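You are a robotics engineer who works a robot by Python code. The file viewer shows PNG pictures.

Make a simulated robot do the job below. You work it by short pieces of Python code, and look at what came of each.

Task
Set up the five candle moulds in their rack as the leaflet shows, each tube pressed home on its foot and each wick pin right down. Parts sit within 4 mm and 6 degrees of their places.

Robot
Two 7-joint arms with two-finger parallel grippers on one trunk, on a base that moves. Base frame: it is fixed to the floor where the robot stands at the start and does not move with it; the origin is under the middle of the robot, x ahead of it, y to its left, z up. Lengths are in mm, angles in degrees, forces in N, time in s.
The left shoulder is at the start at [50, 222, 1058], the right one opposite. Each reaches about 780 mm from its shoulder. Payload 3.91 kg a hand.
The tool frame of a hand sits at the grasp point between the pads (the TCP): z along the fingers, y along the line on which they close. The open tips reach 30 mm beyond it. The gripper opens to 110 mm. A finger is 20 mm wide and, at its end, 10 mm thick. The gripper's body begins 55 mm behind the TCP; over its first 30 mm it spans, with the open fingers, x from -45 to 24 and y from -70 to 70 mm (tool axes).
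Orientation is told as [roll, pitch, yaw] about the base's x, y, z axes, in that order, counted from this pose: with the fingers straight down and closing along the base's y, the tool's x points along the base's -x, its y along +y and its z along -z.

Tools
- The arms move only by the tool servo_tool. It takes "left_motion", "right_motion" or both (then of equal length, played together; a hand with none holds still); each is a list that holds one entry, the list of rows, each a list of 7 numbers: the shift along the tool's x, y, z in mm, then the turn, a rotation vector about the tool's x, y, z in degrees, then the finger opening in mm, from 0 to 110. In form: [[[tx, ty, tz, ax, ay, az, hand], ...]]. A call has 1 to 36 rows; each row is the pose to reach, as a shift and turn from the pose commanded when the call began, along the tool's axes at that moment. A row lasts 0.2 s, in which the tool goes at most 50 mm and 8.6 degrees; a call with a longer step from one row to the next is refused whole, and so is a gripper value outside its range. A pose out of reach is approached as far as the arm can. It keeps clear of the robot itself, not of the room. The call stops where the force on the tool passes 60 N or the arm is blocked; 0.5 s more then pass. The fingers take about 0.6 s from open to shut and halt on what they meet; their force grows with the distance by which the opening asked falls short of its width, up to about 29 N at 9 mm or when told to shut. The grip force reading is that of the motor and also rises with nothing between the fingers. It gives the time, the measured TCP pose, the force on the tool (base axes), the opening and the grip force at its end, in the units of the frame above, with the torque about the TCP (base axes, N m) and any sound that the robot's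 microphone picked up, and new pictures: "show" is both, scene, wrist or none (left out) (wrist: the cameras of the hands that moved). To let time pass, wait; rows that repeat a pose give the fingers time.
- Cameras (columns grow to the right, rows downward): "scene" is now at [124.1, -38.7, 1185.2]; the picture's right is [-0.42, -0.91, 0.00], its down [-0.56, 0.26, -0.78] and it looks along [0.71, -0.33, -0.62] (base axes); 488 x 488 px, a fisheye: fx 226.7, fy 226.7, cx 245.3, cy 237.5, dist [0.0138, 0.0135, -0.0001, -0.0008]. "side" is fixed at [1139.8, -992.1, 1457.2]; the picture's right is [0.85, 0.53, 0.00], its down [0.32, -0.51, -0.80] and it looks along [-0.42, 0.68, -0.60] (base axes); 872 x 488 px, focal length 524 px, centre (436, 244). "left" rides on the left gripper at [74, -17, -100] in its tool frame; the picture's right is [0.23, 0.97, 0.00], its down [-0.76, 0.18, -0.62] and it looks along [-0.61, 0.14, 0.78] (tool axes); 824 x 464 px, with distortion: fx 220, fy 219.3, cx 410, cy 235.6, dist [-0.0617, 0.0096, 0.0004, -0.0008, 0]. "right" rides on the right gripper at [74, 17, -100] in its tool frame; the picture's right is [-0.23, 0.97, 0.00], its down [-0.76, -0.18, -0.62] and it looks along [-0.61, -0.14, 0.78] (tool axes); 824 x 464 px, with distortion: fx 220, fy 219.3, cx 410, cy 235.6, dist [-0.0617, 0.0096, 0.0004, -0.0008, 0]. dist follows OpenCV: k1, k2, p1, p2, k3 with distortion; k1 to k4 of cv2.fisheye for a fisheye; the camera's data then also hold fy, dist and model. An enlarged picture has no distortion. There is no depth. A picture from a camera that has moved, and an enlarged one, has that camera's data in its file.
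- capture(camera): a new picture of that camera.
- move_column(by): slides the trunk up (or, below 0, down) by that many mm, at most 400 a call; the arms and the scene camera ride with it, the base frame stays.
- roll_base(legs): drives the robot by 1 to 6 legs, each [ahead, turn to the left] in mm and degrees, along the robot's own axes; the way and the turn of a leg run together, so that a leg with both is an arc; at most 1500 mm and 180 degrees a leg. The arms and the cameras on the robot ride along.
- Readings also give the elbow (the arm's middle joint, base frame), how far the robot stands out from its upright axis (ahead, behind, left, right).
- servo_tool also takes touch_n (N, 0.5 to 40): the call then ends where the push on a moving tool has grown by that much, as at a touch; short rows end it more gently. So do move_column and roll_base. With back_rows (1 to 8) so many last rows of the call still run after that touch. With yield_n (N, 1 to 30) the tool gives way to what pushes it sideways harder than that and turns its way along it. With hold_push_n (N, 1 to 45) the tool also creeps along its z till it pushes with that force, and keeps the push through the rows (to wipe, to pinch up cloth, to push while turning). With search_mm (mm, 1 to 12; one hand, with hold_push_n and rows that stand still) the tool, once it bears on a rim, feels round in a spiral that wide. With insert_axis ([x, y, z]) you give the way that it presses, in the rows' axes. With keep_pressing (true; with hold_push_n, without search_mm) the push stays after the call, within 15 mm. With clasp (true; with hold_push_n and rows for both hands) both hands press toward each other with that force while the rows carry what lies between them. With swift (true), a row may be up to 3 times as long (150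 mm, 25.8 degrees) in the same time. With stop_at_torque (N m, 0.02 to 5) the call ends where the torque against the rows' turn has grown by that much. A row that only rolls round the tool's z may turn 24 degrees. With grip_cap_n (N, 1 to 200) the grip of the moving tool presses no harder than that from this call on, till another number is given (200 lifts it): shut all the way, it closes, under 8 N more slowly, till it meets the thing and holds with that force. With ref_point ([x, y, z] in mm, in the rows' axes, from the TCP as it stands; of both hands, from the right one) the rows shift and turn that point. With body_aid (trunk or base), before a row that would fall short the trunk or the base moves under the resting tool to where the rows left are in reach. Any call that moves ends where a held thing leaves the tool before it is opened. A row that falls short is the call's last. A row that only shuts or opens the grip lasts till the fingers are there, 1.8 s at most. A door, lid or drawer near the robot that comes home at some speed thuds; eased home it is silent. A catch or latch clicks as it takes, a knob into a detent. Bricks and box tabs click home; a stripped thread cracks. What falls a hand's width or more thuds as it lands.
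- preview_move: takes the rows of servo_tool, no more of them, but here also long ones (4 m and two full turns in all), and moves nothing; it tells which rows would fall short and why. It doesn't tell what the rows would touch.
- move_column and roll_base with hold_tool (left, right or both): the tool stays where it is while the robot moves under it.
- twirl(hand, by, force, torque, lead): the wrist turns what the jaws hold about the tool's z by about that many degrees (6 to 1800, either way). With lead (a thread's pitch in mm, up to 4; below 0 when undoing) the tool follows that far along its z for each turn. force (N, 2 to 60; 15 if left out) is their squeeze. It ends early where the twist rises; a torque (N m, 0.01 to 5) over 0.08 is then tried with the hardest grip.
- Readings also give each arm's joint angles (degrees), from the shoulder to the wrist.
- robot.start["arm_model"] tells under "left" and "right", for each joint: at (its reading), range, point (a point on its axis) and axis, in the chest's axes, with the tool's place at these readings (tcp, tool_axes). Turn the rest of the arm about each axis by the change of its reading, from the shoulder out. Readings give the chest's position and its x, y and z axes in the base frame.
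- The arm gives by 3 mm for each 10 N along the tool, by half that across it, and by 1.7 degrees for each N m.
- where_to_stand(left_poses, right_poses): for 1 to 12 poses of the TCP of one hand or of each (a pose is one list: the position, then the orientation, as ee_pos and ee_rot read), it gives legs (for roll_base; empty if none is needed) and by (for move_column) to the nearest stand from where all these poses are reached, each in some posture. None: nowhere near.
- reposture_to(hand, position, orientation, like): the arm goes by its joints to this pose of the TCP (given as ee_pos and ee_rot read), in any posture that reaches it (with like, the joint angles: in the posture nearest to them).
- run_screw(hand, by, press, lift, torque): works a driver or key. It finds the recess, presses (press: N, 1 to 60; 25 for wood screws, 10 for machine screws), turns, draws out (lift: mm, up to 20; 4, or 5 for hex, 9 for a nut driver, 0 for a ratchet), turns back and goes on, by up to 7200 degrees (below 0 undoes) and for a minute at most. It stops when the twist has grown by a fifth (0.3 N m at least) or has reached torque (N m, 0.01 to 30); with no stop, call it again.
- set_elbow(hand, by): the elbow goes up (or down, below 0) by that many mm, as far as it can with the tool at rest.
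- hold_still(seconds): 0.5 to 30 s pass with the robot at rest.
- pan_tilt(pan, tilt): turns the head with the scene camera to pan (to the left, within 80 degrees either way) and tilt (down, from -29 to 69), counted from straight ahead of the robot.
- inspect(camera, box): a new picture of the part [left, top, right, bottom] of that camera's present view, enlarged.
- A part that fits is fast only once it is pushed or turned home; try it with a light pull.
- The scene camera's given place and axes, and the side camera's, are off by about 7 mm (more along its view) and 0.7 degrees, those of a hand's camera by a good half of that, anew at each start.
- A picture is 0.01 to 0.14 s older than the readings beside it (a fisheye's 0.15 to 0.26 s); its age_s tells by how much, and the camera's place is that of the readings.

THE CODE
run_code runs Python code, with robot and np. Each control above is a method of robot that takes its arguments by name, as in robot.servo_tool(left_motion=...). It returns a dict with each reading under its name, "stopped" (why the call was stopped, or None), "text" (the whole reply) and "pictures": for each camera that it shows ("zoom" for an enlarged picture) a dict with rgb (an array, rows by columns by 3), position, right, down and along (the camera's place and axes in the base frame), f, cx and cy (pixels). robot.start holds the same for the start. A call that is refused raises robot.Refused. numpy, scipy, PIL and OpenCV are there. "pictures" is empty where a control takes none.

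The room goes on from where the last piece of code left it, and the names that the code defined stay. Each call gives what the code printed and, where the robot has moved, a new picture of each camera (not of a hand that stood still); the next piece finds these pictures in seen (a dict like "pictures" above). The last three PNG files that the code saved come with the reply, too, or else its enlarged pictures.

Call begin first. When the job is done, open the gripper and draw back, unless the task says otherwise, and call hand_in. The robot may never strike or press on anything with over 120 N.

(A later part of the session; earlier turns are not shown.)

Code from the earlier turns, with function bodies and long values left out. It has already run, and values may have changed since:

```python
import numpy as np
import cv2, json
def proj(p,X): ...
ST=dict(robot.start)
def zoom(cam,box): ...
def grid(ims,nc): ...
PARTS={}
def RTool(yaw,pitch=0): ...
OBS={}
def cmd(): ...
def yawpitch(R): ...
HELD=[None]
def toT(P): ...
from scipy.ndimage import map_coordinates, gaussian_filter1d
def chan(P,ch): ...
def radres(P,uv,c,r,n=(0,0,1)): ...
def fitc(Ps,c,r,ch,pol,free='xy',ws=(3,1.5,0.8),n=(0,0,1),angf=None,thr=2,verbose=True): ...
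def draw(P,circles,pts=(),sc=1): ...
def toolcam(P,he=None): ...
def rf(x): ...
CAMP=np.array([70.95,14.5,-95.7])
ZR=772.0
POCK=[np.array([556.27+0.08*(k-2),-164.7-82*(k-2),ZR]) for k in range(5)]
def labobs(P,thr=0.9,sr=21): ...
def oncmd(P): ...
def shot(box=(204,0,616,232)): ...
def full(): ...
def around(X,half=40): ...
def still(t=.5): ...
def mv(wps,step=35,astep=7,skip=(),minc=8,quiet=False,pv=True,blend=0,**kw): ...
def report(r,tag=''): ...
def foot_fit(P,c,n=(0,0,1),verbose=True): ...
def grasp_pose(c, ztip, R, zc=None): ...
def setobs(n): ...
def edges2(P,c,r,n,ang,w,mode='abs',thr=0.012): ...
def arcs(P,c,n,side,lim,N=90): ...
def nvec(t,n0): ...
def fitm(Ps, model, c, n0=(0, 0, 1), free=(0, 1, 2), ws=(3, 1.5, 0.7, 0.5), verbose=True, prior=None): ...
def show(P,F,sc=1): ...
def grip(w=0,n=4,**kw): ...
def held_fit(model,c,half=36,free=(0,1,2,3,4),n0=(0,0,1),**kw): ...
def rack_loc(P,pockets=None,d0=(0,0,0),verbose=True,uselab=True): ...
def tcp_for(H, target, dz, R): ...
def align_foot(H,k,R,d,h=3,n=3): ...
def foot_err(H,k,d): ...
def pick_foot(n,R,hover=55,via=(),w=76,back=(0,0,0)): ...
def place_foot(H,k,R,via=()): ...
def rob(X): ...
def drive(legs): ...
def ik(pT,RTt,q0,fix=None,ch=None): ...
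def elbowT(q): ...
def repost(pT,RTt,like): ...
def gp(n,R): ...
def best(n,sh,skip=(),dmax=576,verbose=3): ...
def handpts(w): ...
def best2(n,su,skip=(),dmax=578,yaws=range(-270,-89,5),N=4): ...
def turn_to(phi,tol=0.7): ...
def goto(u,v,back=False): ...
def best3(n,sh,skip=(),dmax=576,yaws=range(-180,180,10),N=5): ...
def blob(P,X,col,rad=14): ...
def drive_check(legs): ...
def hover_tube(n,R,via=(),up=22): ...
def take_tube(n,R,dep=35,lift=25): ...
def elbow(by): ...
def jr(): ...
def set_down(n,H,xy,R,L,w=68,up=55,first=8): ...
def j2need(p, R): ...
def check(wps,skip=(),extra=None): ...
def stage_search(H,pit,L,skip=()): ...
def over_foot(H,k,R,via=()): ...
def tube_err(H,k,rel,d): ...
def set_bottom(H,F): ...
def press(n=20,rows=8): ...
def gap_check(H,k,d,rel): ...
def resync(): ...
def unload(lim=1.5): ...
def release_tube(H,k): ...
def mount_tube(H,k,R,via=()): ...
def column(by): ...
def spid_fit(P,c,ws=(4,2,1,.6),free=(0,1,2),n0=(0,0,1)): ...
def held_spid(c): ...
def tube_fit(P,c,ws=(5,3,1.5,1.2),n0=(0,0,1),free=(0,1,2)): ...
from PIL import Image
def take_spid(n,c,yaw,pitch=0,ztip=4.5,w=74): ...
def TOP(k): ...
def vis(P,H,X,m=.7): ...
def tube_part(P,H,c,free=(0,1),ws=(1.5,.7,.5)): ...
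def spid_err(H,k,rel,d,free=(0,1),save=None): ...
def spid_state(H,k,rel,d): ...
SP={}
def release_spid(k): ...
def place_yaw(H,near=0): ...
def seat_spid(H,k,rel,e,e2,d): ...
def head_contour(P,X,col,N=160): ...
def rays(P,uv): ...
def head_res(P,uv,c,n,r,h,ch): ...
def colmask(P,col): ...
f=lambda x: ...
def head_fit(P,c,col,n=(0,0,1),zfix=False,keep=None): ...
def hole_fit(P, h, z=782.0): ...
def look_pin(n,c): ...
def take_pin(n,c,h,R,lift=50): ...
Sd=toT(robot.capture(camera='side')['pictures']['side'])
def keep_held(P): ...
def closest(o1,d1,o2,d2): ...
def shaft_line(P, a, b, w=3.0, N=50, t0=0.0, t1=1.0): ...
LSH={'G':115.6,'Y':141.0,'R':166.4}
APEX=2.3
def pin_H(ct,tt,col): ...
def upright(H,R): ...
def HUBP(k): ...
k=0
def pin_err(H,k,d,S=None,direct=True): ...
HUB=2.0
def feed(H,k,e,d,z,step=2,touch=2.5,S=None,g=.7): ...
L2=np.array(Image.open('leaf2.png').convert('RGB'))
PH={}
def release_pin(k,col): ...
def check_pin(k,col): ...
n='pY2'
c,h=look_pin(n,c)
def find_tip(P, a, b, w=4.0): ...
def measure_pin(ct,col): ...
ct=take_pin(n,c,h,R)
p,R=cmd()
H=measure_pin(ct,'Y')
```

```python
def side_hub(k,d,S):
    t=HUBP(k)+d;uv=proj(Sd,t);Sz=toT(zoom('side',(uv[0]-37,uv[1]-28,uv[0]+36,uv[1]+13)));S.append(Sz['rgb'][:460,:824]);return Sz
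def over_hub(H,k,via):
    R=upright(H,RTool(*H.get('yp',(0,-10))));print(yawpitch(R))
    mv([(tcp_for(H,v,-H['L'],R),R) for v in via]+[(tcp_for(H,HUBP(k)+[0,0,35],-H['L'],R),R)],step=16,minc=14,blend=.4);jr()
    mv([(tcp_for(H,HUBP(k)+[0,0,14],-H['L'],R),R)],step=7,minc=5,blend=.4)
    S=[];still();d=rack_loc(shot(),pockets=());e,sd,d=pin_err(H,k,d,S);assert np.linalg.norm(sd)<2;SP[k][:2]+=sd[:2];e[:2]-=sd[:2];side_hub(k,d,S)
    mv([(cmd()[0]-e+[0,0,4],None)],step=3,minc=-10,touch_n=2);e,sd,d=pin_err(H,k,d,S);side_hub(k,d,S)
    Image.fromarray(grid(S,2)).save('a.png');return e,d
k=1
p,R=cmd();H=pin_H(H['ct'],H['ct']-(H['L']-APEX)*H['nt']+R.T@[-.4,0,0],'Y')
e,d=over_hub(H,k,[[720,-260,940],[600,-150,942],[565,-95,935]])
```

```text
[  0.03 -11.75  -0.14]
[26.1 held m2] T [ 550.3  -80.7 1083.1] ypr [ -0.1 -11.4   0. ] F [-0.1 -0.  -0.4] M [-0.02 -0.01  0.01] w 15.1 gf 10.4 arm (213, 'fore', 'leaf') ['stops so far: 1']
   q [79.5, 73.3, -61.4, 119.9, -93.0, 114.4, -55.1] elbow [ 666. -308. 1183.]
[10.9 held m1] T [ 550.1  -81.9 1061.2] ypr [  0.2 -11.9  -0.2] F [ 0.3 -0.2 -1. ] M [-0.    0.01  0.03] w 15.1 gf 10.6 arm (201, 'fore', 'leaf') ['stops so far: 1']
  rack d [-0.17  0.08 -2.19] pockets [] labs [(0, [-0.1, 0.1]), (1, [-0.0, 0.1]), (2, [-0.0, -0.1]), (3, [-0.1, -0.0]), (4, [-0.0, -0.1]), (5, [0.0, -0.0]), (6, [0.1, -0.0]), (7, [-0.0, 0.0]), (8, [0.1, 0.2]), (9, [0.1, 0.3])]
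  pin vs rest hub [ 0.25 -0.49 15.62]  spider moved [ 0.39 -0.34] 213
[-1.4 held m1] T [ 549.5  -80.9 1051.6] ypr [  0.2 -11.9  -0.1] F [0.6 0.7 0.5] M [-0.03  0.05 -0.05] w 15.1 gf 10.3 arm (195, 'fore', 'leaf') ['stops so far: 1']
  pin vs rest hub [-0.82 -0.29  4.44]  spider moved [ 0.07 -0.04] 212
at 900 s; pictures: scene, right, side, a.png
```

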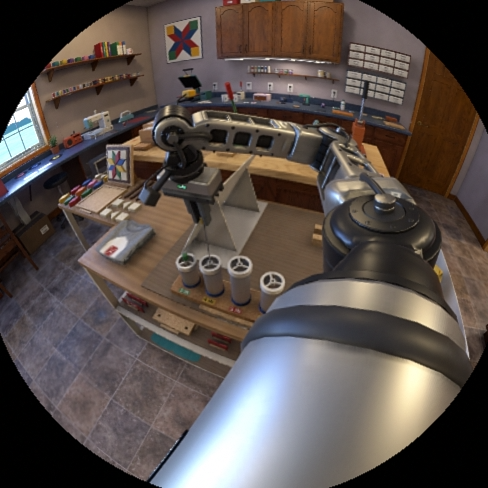

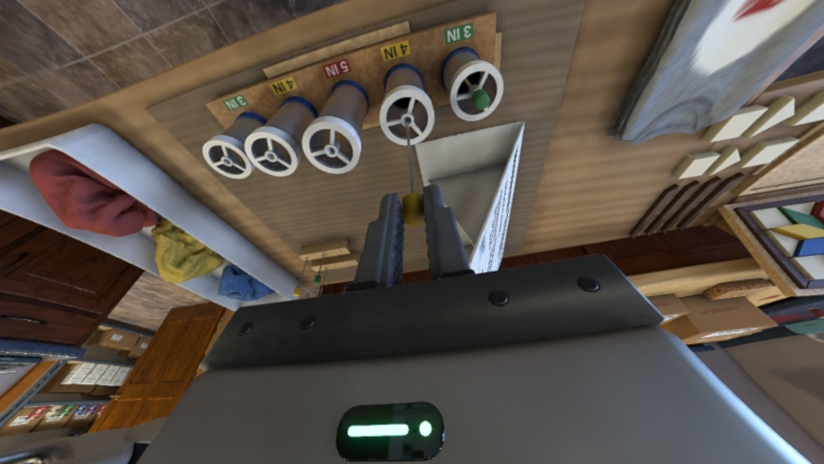

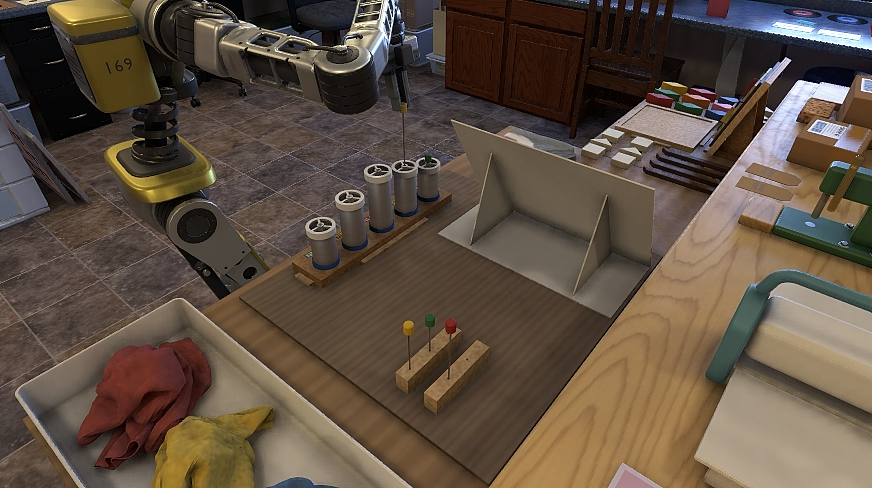

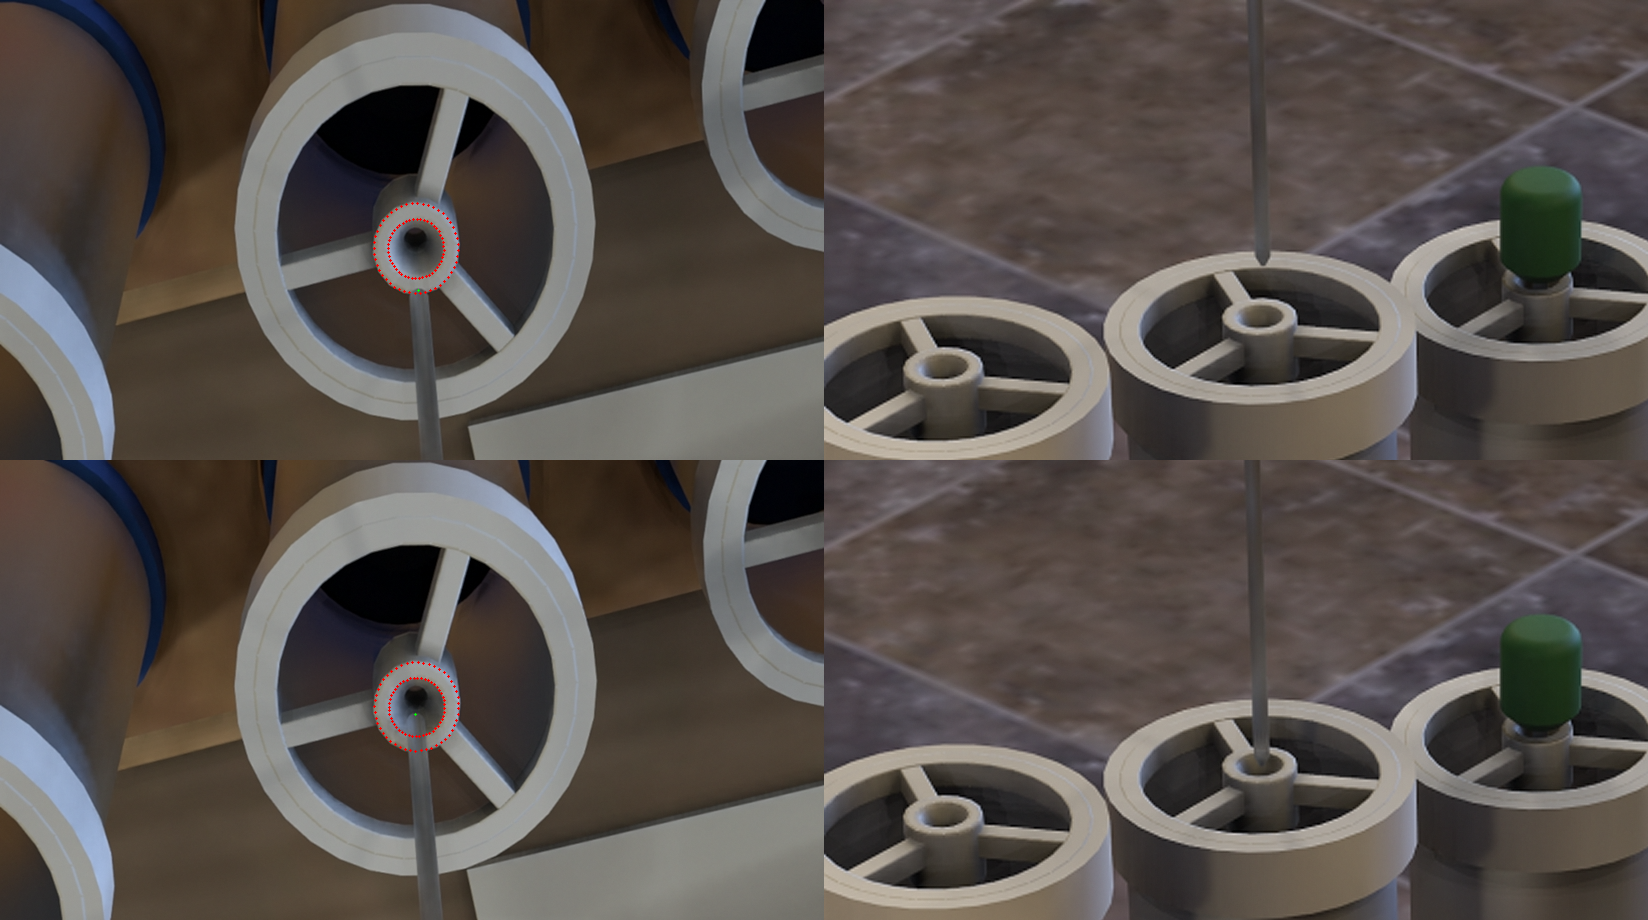

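```python
for c_ in LSH: LSH[c_]+=2.2
tt=H['ct']-(H['L']-APEX)*H['nt'];D=(tt-CAMP)/np.linalg.norm(tt-CAMP);H=pin_H(H['ct'],tt+D*2.2/abs(D@H['nt']),'Y')
e,sd,d=pin_err(H,k,d)
def insert_pin(H,k,e,d):
    S=[];full=H['L']-22.8   # depth of the tip under the hub top when right down
    r,e,sd,d=feed(H,k,e,d,-18,1.2,2,S=S);assert not r['stopped'] and np.linalg.norm(sd[:2])<2.5
    zs=np.linspace(-18,-(full-29),int(np.ceil((full-47)/26))+1)[1:]
    for z in zs:
        r,e,sd,d=feed(H,k,np.r_[(e+sd)[:2]/2,e[2]],d,z,g=.9);assert not r['stopped'] and np.linalg.norm(sd[:2])<2.5
    r,e,sd,d=feed(H,k,np.r_[(e+sd)[:2]/2,e[2]],d,-(full-6),1.2,S=S)
    Image.fromarray(grid(S,2)).save('a.png');assert not r['stopped']
    r,e,sd,d=feed(H,k,e,d,-full-8,.7,6,S=S,g=.4);print('head top above ring',(e[2]+H['L']+HUB).round(2));assert r['stopped'] and e[2]+H['L']+HUB<27.5
    unload();release_pin(k,H['col'])
insert_pin(H,k,e,d)
```

```text
pin vs rest hub [ 0.17 -0.32  2.34]  spider moved [ 0.05 -0.  ] 212
[-23.9 held m1] T [ 550.3  -79.6 1031.2] ypr [  0.2 -11.8  -0.1] F [-0.4 -0.5  0.6] M [-0.02  0.04  0.01] w 15.1 gf 11.2 arm (184, 'fore', 'leaf') ['stops so far: 1']
  pin vs rest hub [  0.39   0.11 -17.89]  spider moved [ 0.76 -0.42] 213
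[-27.5 held m1] T [ 549.4  -80.1 1004.9] ypr [  0.1 -11.8  -0.1] F [ 0.2 -0.1 -0.2] M [0.   0.   0.05] w 15.1 gf 11.2 arm (168, 'fore', 'leaf') ['stops so far: 1']
  pin vs rest hub [  0.01   0.28 -43.53]  spider moved [ 0.59 -0.22] 212
[-27.6 held m1] T [549.2 -80.4 981. ] ypr [  0.1 -11.8  -0.1] F [-0.5 -0.1 -0.2] M [-0.02 -0.02  0.  ] w 15.1 gf 10.3 arm (154, 'fore', 'leaf') ['stops so far: 1']
  pin vs rest hub [ -0.9   -0.17 -68.24]  spider moved [ 0.6 -0.4] 213
[-27.5 held m1] T [550.6 -79.7 955. ] ypr [  0.1 -11.8  -0.2] F [ 0.7 -0.4  0.1] M [ 0.02  0.01 -0.03] w 15.1 gf 10.9 arm (137, 'fore', 'leaf') ['stops so far: 1']
  pin vs rest hub [  0.36   0.56 -94.43]  spider moved [1.53 0.04] 176
[-27.8 held m1] T [549.1 -79.6 933.9] ypr [  0.2 -11.9  -0.2] F [ 0.8  0.7 -0.9] M [0.   0.   0.01] w 15.1 gf 10.6 arm (126, 'fore', 'leaf') ['stops so far: 1']
  pin vs rest hub [  -1.23    0.47 -116.78]  spider moved [ 0.33 -0.19] 136
[-27.8 held m1] T [549.  -79.1 928.3] ypr [  0.2 -11.9  -0.1] F [-0.6 -0.2  0.9] M [-0.01  0.01 -0.02] w 15.1 gf 10.1 arm (124, 'fore', 'leaf') ['stops so far: 1', "stopped in row 13 (right hand): the force on the tool changed by as much as was asked; the commanded pose now lies on the row's line, as far along as "]
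  pin vs rest hub [  -0.81    0.25 -121.47]  spider moved [ 0.65 -0.24] 122
head top above ring 26.13
  unloaded 0.4
[4.9 fing h1] T [549.4 -80.9 960.4] ypr [  0.1 -11.9  -0.1] F [ 0.  -0.3  0.4] M [-0.01  0.01  0.01] w 29.9 gf 0.0 arm (141, 'fore', 'leaf') ['stops so far: 1']
  fit [557.47 -81.26 888.32   0.     0.  ] inl 198 / 211 med [-0.07, 0.08]
  head [556.61 -80.52 913.91] inl 119 / 159
  head top above ring [-0.85  0.74 25.59] ring rel [  1.34   1.28 116.65] [  0.79   1.62 116.58]
at 927 s; pictures: scene, right, side, a.png
```

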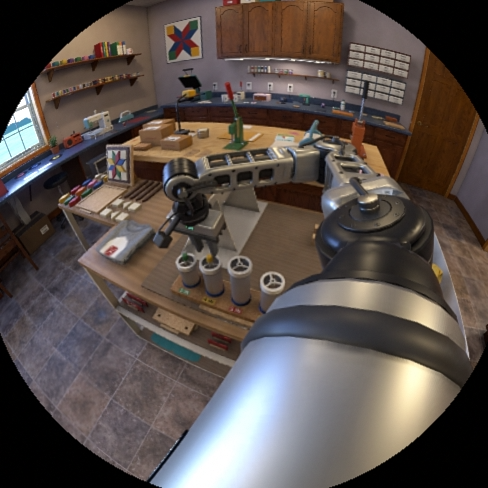

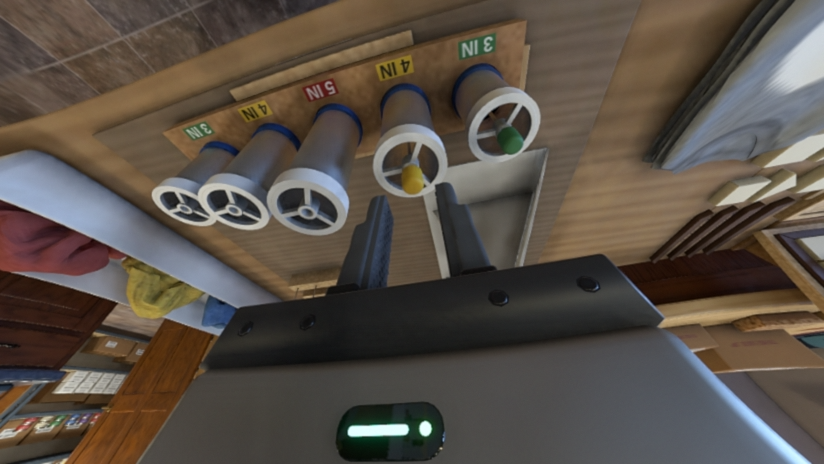

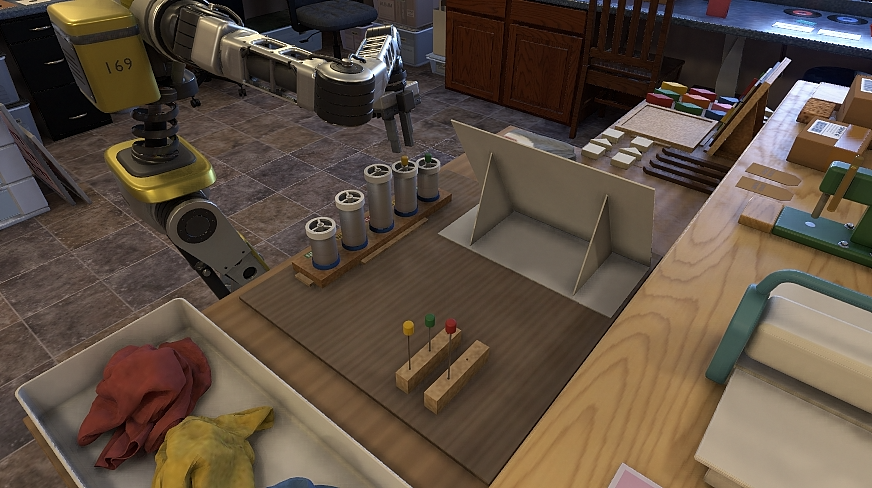

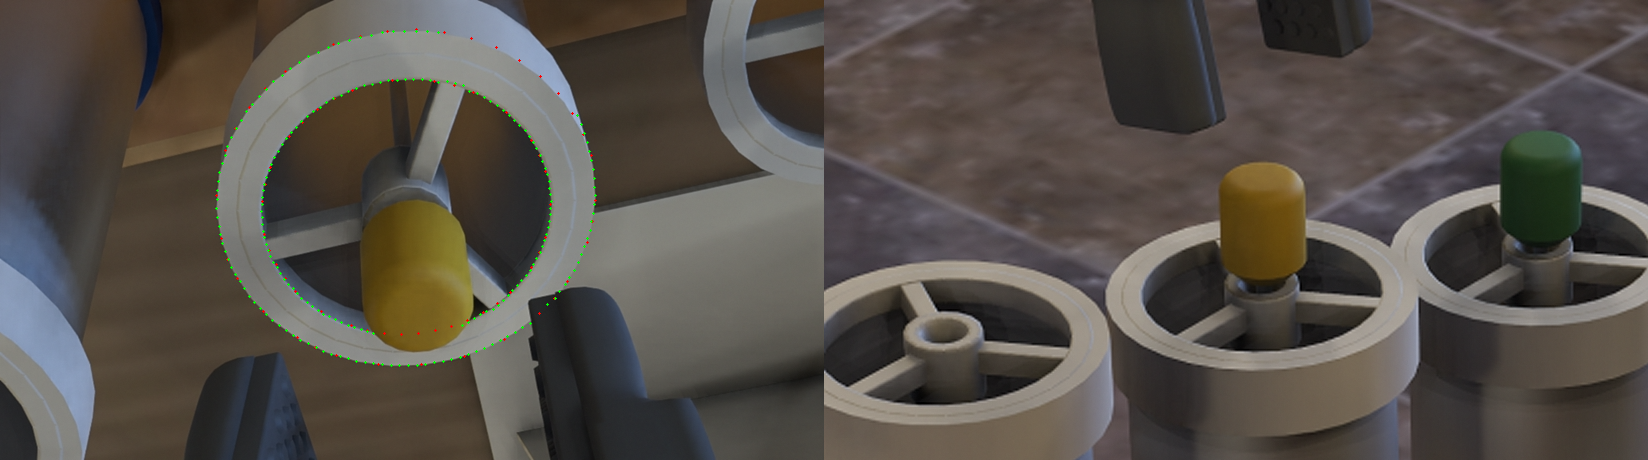

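```python
n='pR';c=PARTS[n]+[-.5,-1.8,-1];R=RTool(0,-10)
mv([(np.array([548,-85,1005.]),R,32),(np.array([552,-150,1005.]),R),(np.array([700,-250,1005.]),R)],step=22,minc=10,blend=.4);jr()
mv([(grasp_pose(c,c[2]+50,R,c[2]+50)-[40,0,0],R),(grasp_pose(c,c[2]+30,R,c[2]-8),R),(grasp_pose(c,c[2]+10,R,c[2]-8),R)],step=16,minc=6,blend=.4);jr()
c,h=look_pin(n,c)
```

```text
[32.2 fing h1] T [ 700.2 -249.3 1005.1] ypr [  0.1 -10.   -0.2] F [ 0.5  0.1 -0.7] M [0.02 0.   0.01] w 31.6 gf 0.0 arm (216, 'fore', 'leaf') ['stops so far: 1']
   q [64.9, 120.8, -75.9, 122.6, -93.6, 76.0, -93.9] elbow [ 619. -528. 1253.]
[9.3 fing pR] T [ 939.  -411.1  958.8] ypr [  0.1 -10.   -0.2] F [0.1 0.1 1.2] M [-0.04  0.    0.  ] w 31.6 gf 0.0 arm (175, 'fore', 'pR') ['stops so far: 1']
   q [75.8, 112.1, -98.7, 55.7, -77.0, 66.0, -156.4] elbow [ 641. -503. 1212.]
  head [ 946.23 -413.68  921.57] inl 139 / 160
  hole [ 943.75 -409.65  782.  ] width 4.5
at 936 s; pictures: scene, right, side, a.png
```

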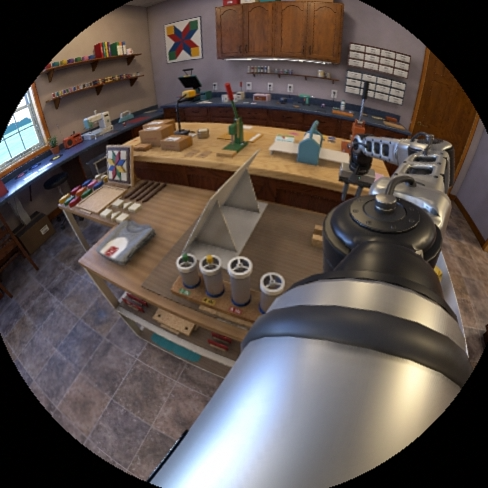

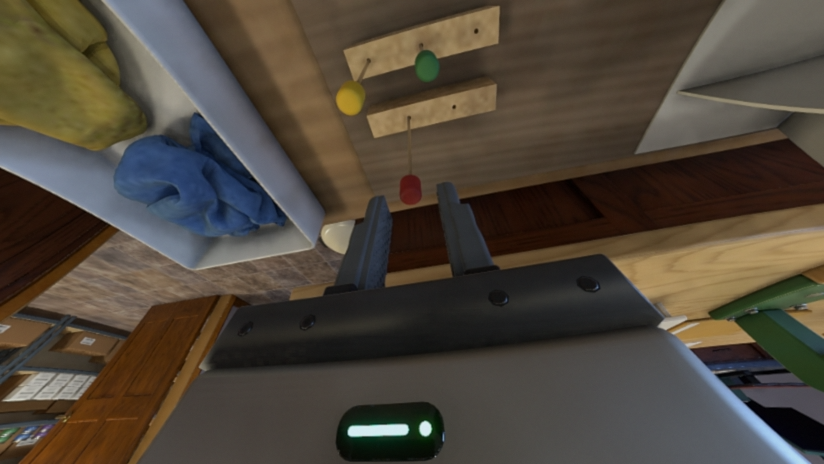

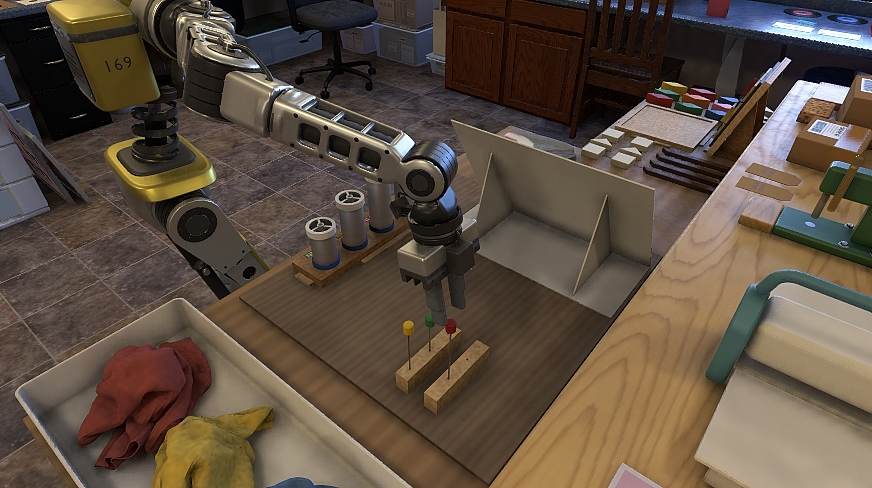

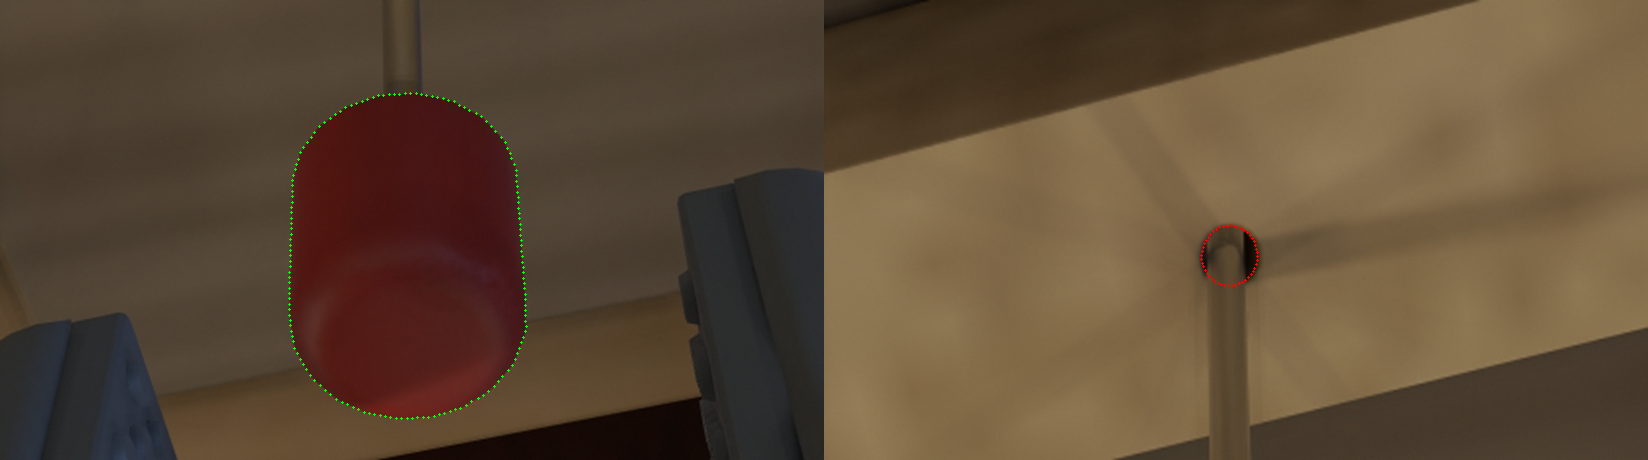

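```python
def take_pin(n,c,h,R,lift=50):
    t=np.array([c[0]+.5,h[1]+.15*(c[1]-h[1]),c[2]])
    r=mv([(grasp_pose(t,c[2]-13.5,R,c[2]-8),R)],step=3,minc=3,skip=(n,),touch_n=3);assert not r['stopped']
    del OBS[n];r=grip(0,n=7,grip_cap_n=12);assert 12<r['right_width']<17.5
    p,R=cmd();ct=R.T@(t-p);ax=np.array([.6*(c[0]-h[0])/(c[2]-h[2]),0,1])
    r=mv([(cmd()[0]+32*ax,None)],step=2.5,minc=3,touch_n=4);assert not r['stopped']
    mv([(cmd()[0]+[0,0,lift-32],None)],step=6,minc=3)
    HELD[0]=np.array([ct+R.T@[0,0,-z] for z in np.arange(0,LSH[n[1]]+3,4)])
    return ct
ct=take_pin(n,c,h,R)
p,R=cmd()
mv([(p+[0,15,12],None),(p+[-5,80,15],None),(p+[-40,95,15],None),(p+[-140,100,20],None)],step=14,minc=10)
H=measure_pin(ct,'R')
```

```text
[43.5 fing pY1] T [ 944.3 -409.8  936.6] ypr [  0.1 -10.   -0.2] F [ 0.2  0.3 -0.6] M [ 0.03 -0.02  0.  ] w 31.6 gf 0.0 arm (153, 'fore', 'pR') ['stops so far: 1']
[45.8 fing pY1] T [ 944.3 -409.8  936.7] ypr [  0.1 -10.   -0.2] F [ 0.3 -0.4 -0.4] M [ 0.01 -0.01 -0.03] w 15.0 gf 10.9 arm (176, 'fore', 'pY1') ['stops so far: 1']
[48.8 fing pY1] T [ 944.3 -410.4  967.9] ypr [  0.1 -10.   -0.2] F [ 0.8 -0.2  0. ] M [-0.04 -0.01  0.03] w 15.0 gf 10.7 arm (208, 'fore', 'pY1') ['stops so far: 1']
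[66.4 fing pY1] T [ 942.9 -409.2  985.9] ypr [  0.1 -10.   -0.2] F [-0.2 -1.1  0.2] M [ 0.01  0.01 -0.01] w 15.0 gf 10.8 arm (227, 'fore', 'pY1') ['stops so far: 1']
[25.6 held b2] T [ 803.5 -310.  1008.2] ypr [ -0.  -10.    0.2] F [0. 0. 0.] M [ 0.01 -0.01  0.03] w 15.0 gf 10.8 arm (269, 'fore', 'leaf') ['stops so far: 1']
  head [ 808.38 -311.88  988.68] inl 16 / 100
  head tool [-2.17 -1.63 19.61] tip-head [  -3.91    3.56 -168.6 ] tri [  -6.24    3.89 -161.47] [  -7.09    2.87 -161.7 ] side slope/offset [-2.  -0.9]
at 949 s; pictures: scene, right, side, a.png
```

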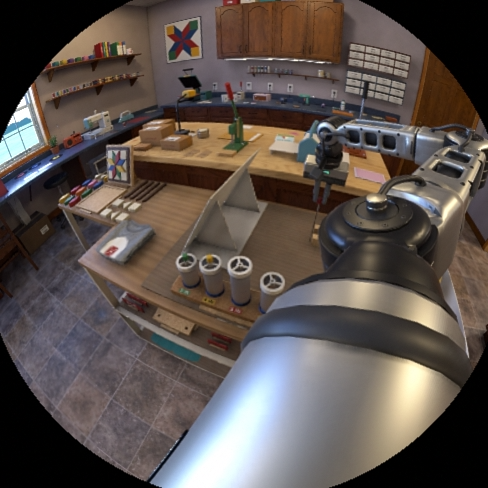

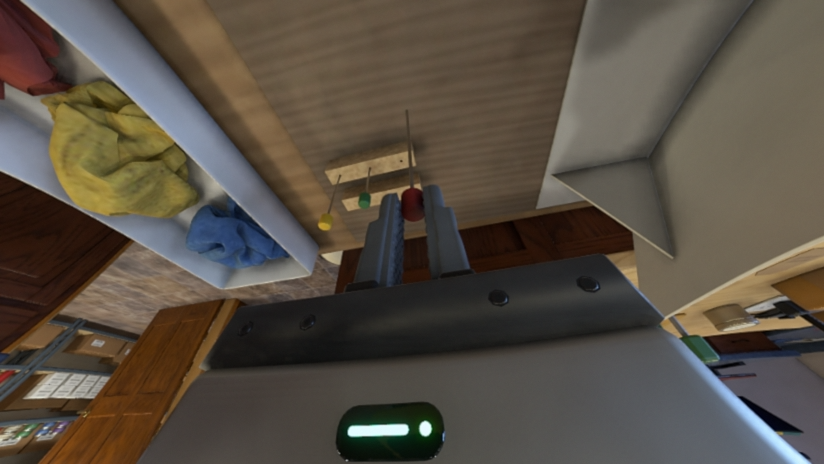

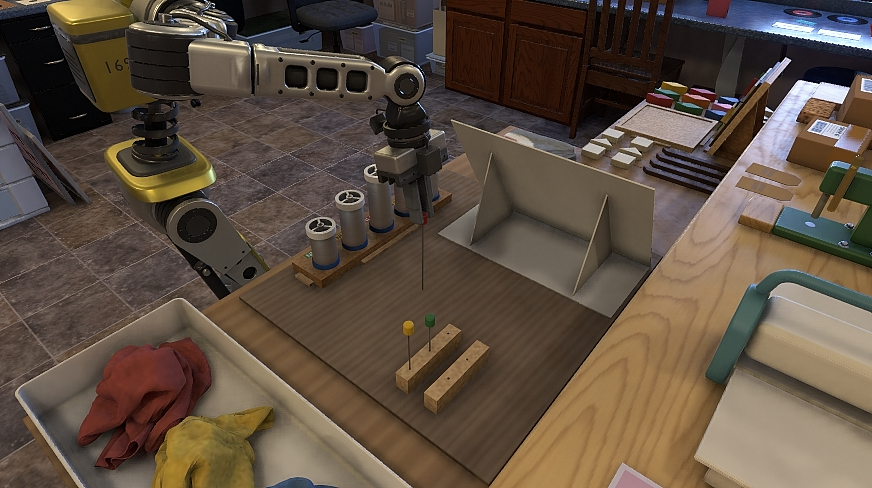

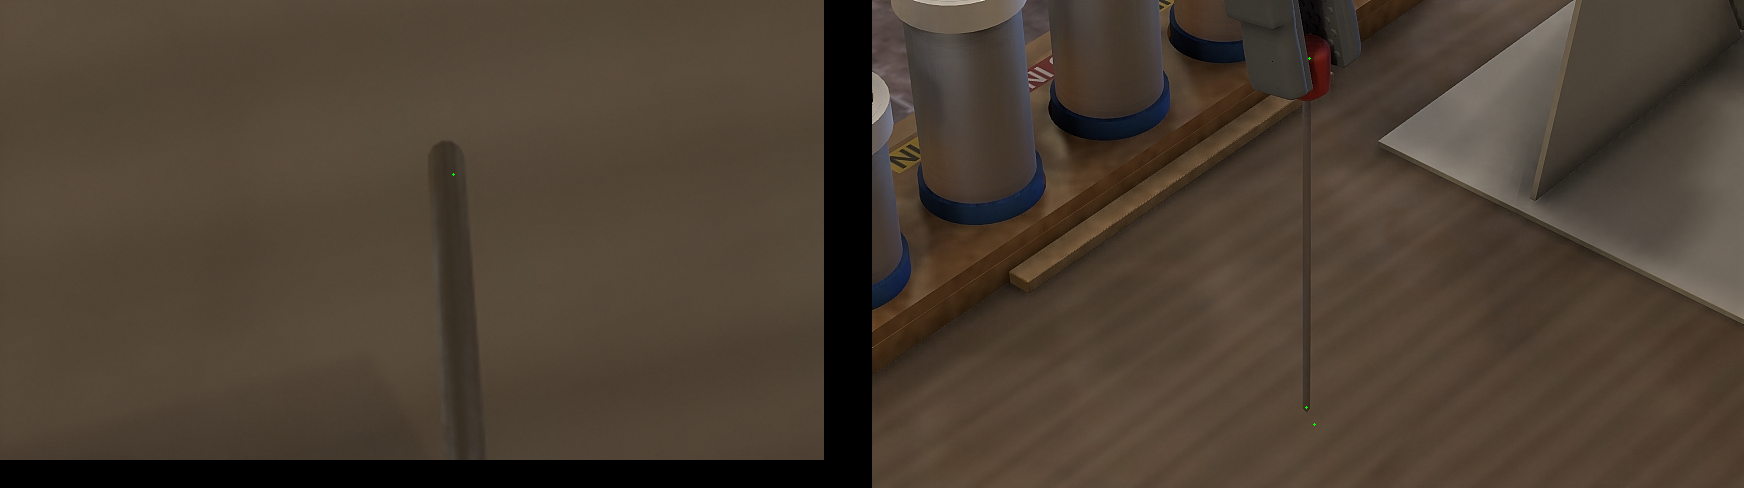

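```python
p,R=cmd();HELD[0]=np.array([ct+R.T@[0,0,-z] for z in np.arange(0,175,4)])
mv([(np.array([730,-240,1050.]),None)],step=14,minc=15,blend=.4);jr()
print(ST['trunk travel left (down, up)'] if 'trunk travel left (down, up)' in ST else [k_ for k_ in ST if 'trunk' in k_])
column(30);print(drive_check([[-150,0]]));assert drive_check([[-150,0]])[0]>40
drive([[-150,0]]);jr()
mv([(np.array([720,-330,1010.]),RTool(0,-10))],step=14,minc=15,blend=.4);jr()
H=measure_pin(ct,'R')
```

```text
[75.5 held table] T [ 730.6 -239.9 1049.4] ypr [  0.1 -10.    0.1] F [ 0.8  0.4 -0.3] M [-0.02 -0.02  0.  ] w 15.0 gf 10.7 arm (242, 'fore', 'leaf') ['stops so far: 1']
   q [66.8, 118.6, -67.5, 114.7, -89.2, 85.2, -100.1] elbow [ 625. -517. 1247.]
[-433.0, 50.0]
col T [ 729.1 -239.7 1077.9] ypr [  0.1 -10.    0.1] F [-0.1  0.4  0.6] M [-0.    0.02  0.01] w 15.0 gf 10.7 arm (264, 'fore', 'leaf') ['stops so far: 1']
  shoulder [ 374. -367. 1218.]
(133.7, 'held', 'm4')
base [ 124.4 -531.2   81.3] shoulder [ 352. -515. 1218.] dt 1.7 None
 T [ 707.8 -387.3 1079.4] ypr [ -0.  -10.    0.2] F [ 0.5 -0.1 -0.7] M [ 0.01 -0.02  0.01] w 15.0 gf 10.7 arm (334, 'upper', 'tub') ['stops so far: 1']
   q [68.3, 118.4, -67.9, 114.7, -89.4, 86.3, -100.2] elbow [ 603. -669. 1270.]
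[72.6 held table] T [ 719.8 -330.4 1008.7] ypr [  0.  -10.    0.1] F [ 0.4 -0.1  0.3] M [-0.03 -0.01  0.05] w 15.0 gf 10.4 arm (277, 'fore', 'm3') ['stops so far: 1']
   q [62.9, 105.3, -73.4, 106.4, -96.2, 77.5, -94.9] elbow [ 632. -607. 1249.]
  head [ 725.6  -331.76  990.55] inl 15 / 101
  head tool [-2.3  -1.61 19.63] tip-head [  -3.93    3.17 -168.6 ] tri [  -6.25    3.51 -161.5 ] [  -7.13    2.28 -161.73] side slope/offset [-1.83 -0.96]
at 956 s; pictures: scene, right, left, side, a.png
```

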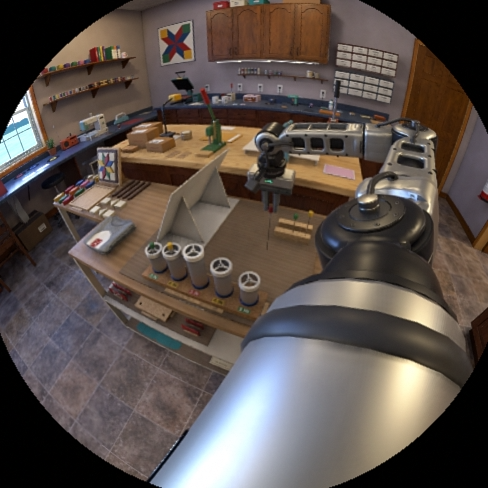

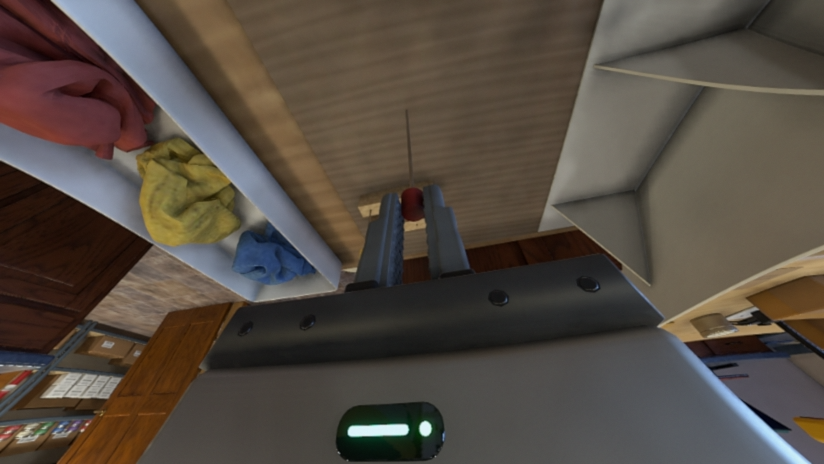

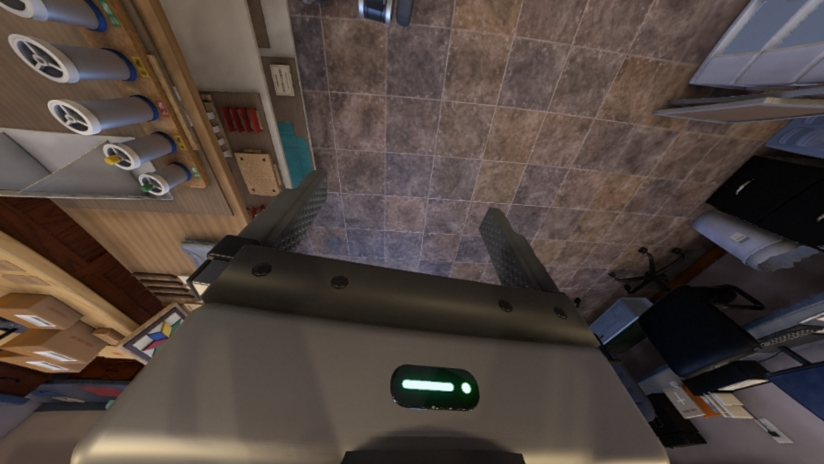

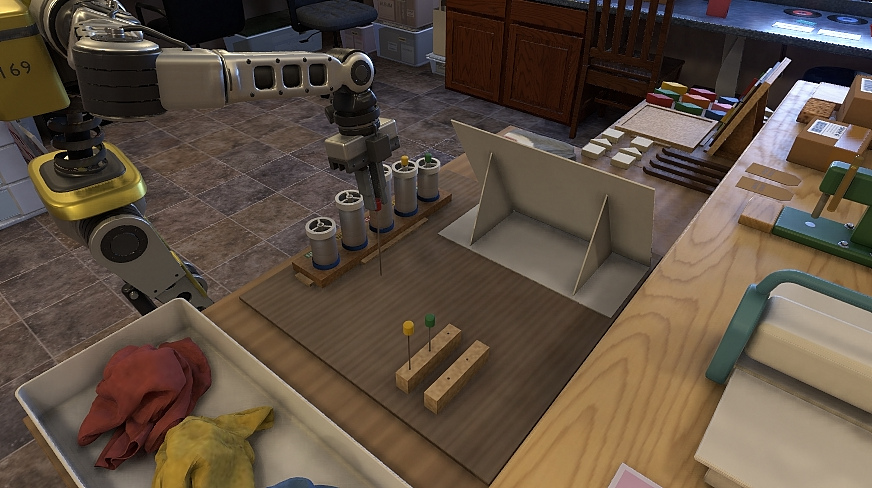

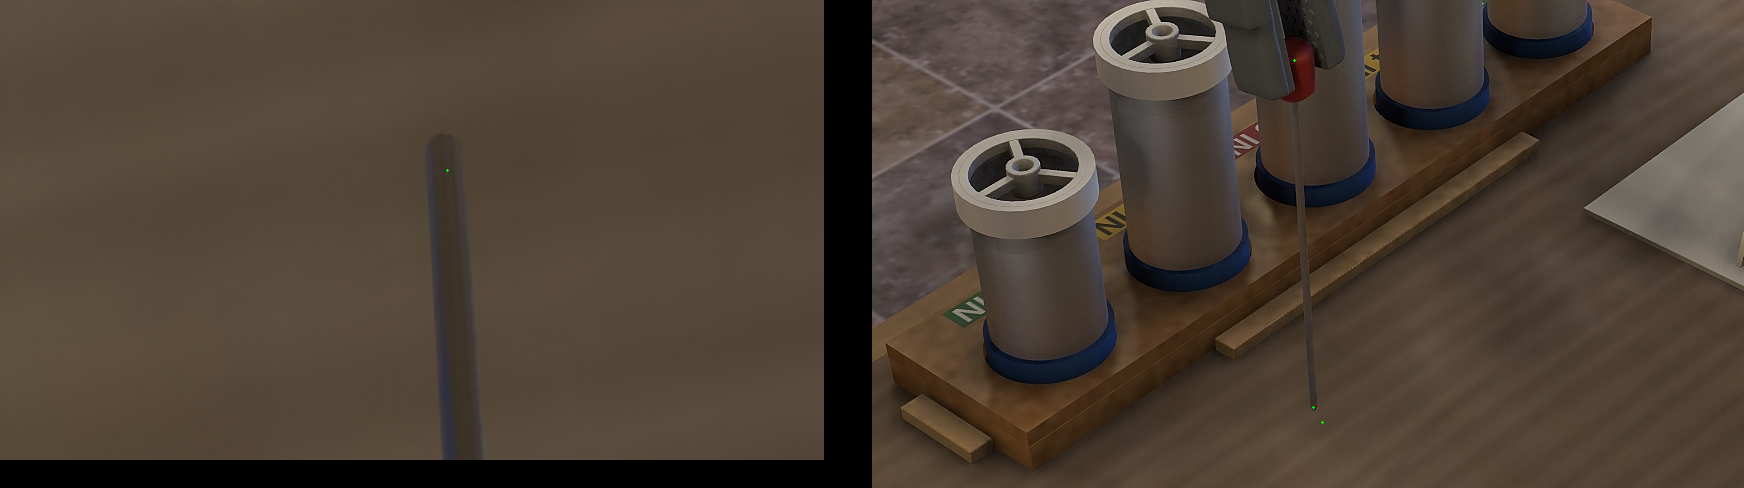

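```python
p,R=cmd();c1=p+R@ct;P2=around(c1-[0,0,8],19);uv=head_contour(P2,c1-[0,0,8],'R')
im=draw(P2,[],uv);Image.fromarray(grid([np.clip(im*2.,0,255).astype(np.uint8),np.repeat(np.clip(128+300*colmask(P2,'R'),0,255).astype(np.uint8)[...,None],3,2)],2)).save('a.png');print(ct)
```

```text
[-1.39  0.   16.54]
at 956 s; pictures: a.png
```

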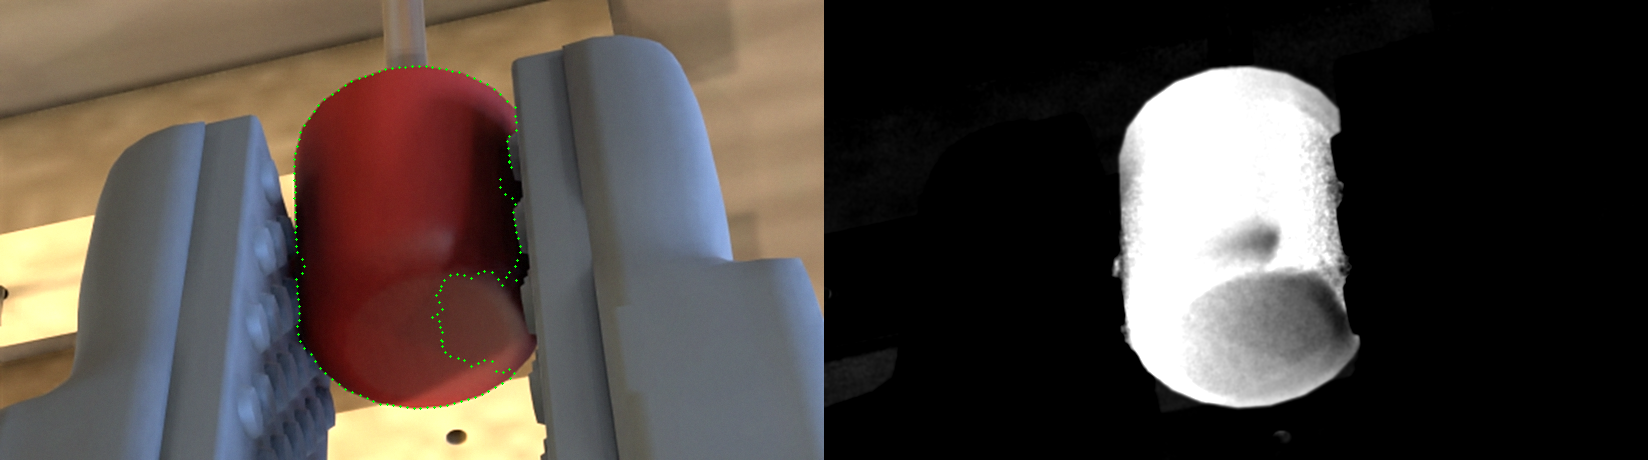

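```python
_hc=head_contour
def colmask(P,col):
    im=cv2.GaussianBlur(P['rgb'].astype(np.float32),(0,0),1.0)+4;r_,g_,b_=im[...,0],im[...,1],im[...,2]
    return {'G':np.minimum(np.log(g_/r_)-.15,np.log(g_/b_)-.05),'R':np.log(r_/g_)-.42,'Y':np.minimum(np.log(g_/b_)-.65,3*(np.log(g_/r_)+.55))}[col]
def head_contour(P,X,col,N=160):
    uv=_hc(P,X,col,N);hull=cv2.convexHull(uv.astype(np.float32))
    return uv[[abs(cv2.pointPolygonTest(hull,(float(a),float(b)),True))<4 for a,b in uv]]
H=measure_pin(ct,'R')
```

```text
head [ 723.41 -329.91  993.3 ] inl 63 / 63
  head tool [-0.62  0.24 16.54] tip-head [  -3.78    1.39 -168.6 ] tri [  -5.06    1.58 -164.64] [  -5.47    1.   -164.74] side slope/offset [-0.89 -0.53]
at 957 s; pictures: scene, side, a.png
```

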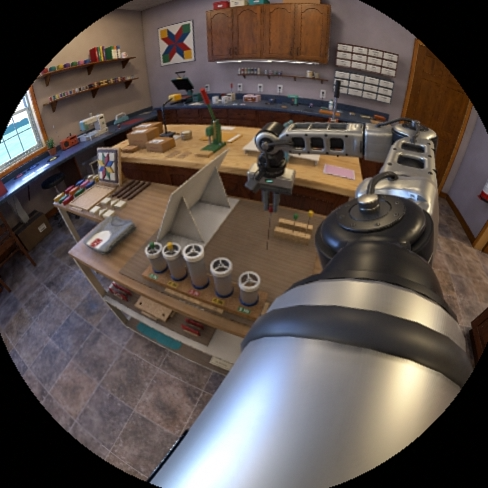

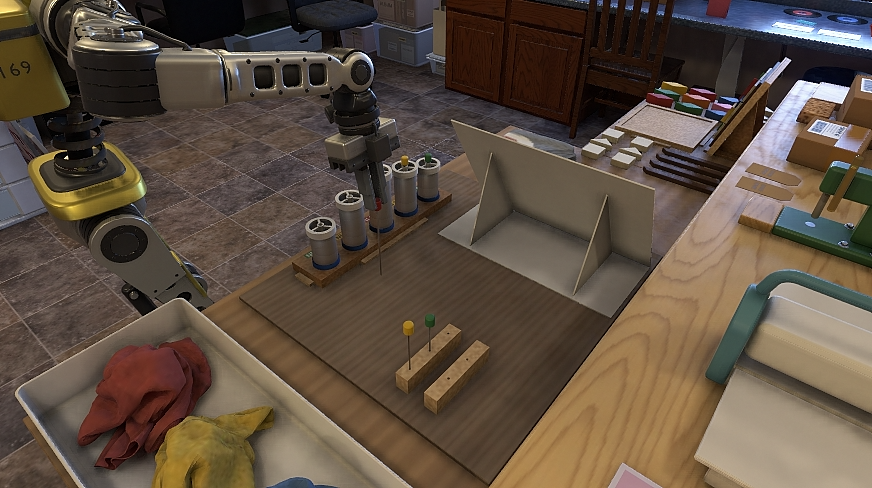

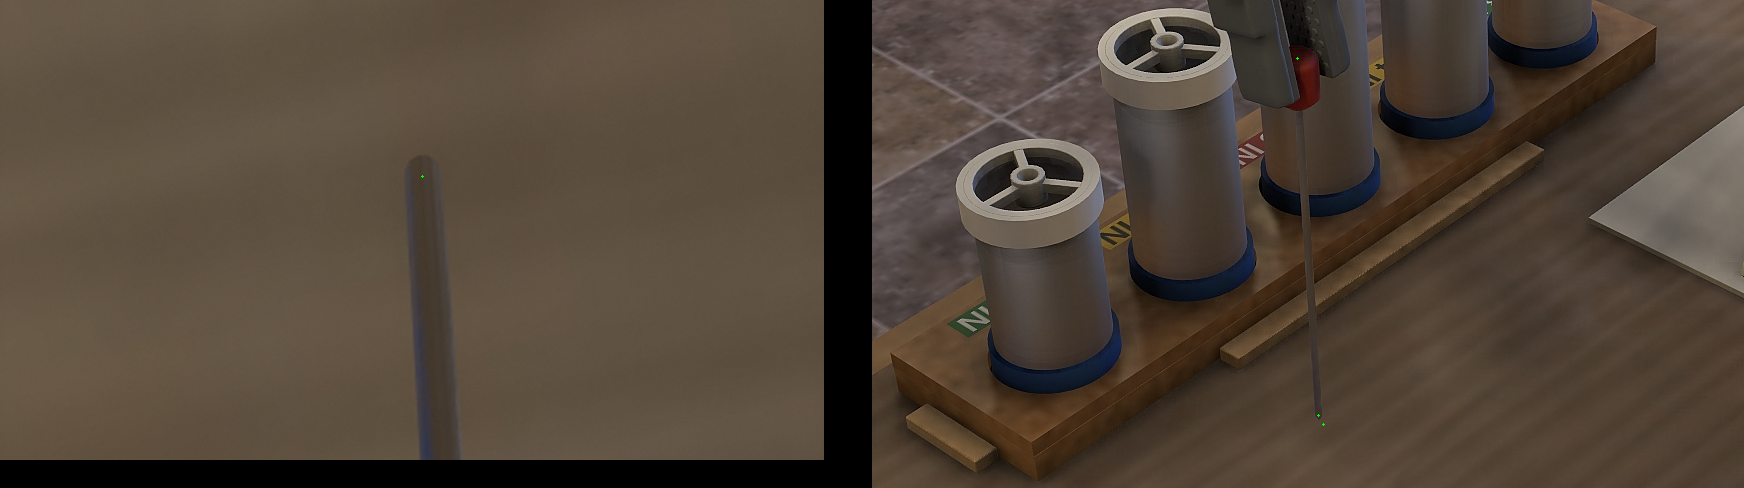

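```python
k=2
mv([(np.array([700,-300,1110.]),None)],step=16,minc=15);jr()
e,d=over_hub(H,k,[[640,-230,952]])
```

```text
[85.6 held table] T [ 698.6 -300.3 1109.7] ypr [ -0.1 -10.    0.3] F [ 1.  -0.2 -0.2] M [-0.    0.01 -0.01] w 15.0 gf 10.6 arm (327, 'upper', 'tub') ['stops so far: 1']
   q [67.8, 98.8, -55.4, 104.8, -93.6, 100.7, -93.0] elbow [ 641. -582. 1240.]
[  0.08 -11.    -0.44]
[31.9 held m2] T [ 554.  -162.9 1138.7] ypr [  0.  -10.9  -0.5] F [-0.1 -0.1  1.3] M [ 0.03 -0.02 -0.02] w 15.0 gf 10.4 arm (302, 'fore', 'leaf') ['stops so far: 1']
   q [90.6, 64.6, -71.5, 101.1, -96.1, 114.0, -65.3] elbow [ 634. -410. 1233.]
[10.9 held m2] T [ 555.1 -164.6 1117.9] ypr [  0.  -10.9  -0.5] F [-0.5 -0.1 -0.1] M [-0.    0.01  0.  ] w 15.0 gf 10.6 arm (287, 'fore', 'leaf') ['stops so far: 1']
  rack d [ 0.66  0.78 -2.68] pockets [] labs [(0, [-0.1, 0.1]), (1, [-0.1, 0.1]), (2, [-0.1, -0.1]), (3, [-0.1, -0.0]), (4, [0.0, -0.1]), (5, [0.0, -0.0]), (6, [0.0, -0.1]), (7, [0.0, 0.0]), (8, [0.2, 0.1]), (9, [0.1, 0.2])]
  pin vs rest hub [-0.66 -1.12 16.98]  spider moved [0.19 0.04] 212
[-1.9 held m2] T [ 554.3 -163.1 1105.9] ypr [  0.  -10.9  -0.5] F [-0.4  0.4 -0.6] M [ 0.02 -0.03 -0.02] w 15.0 gf 10.6 arm (276, 'fore', 'leaf') ['stops so far: 1']
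  pin vs rest hub [-0.57  0.03  3.53]  spider moved [-0.09 -0.01] 213
at 967 s; pictures: scene, right, side, a.png
```

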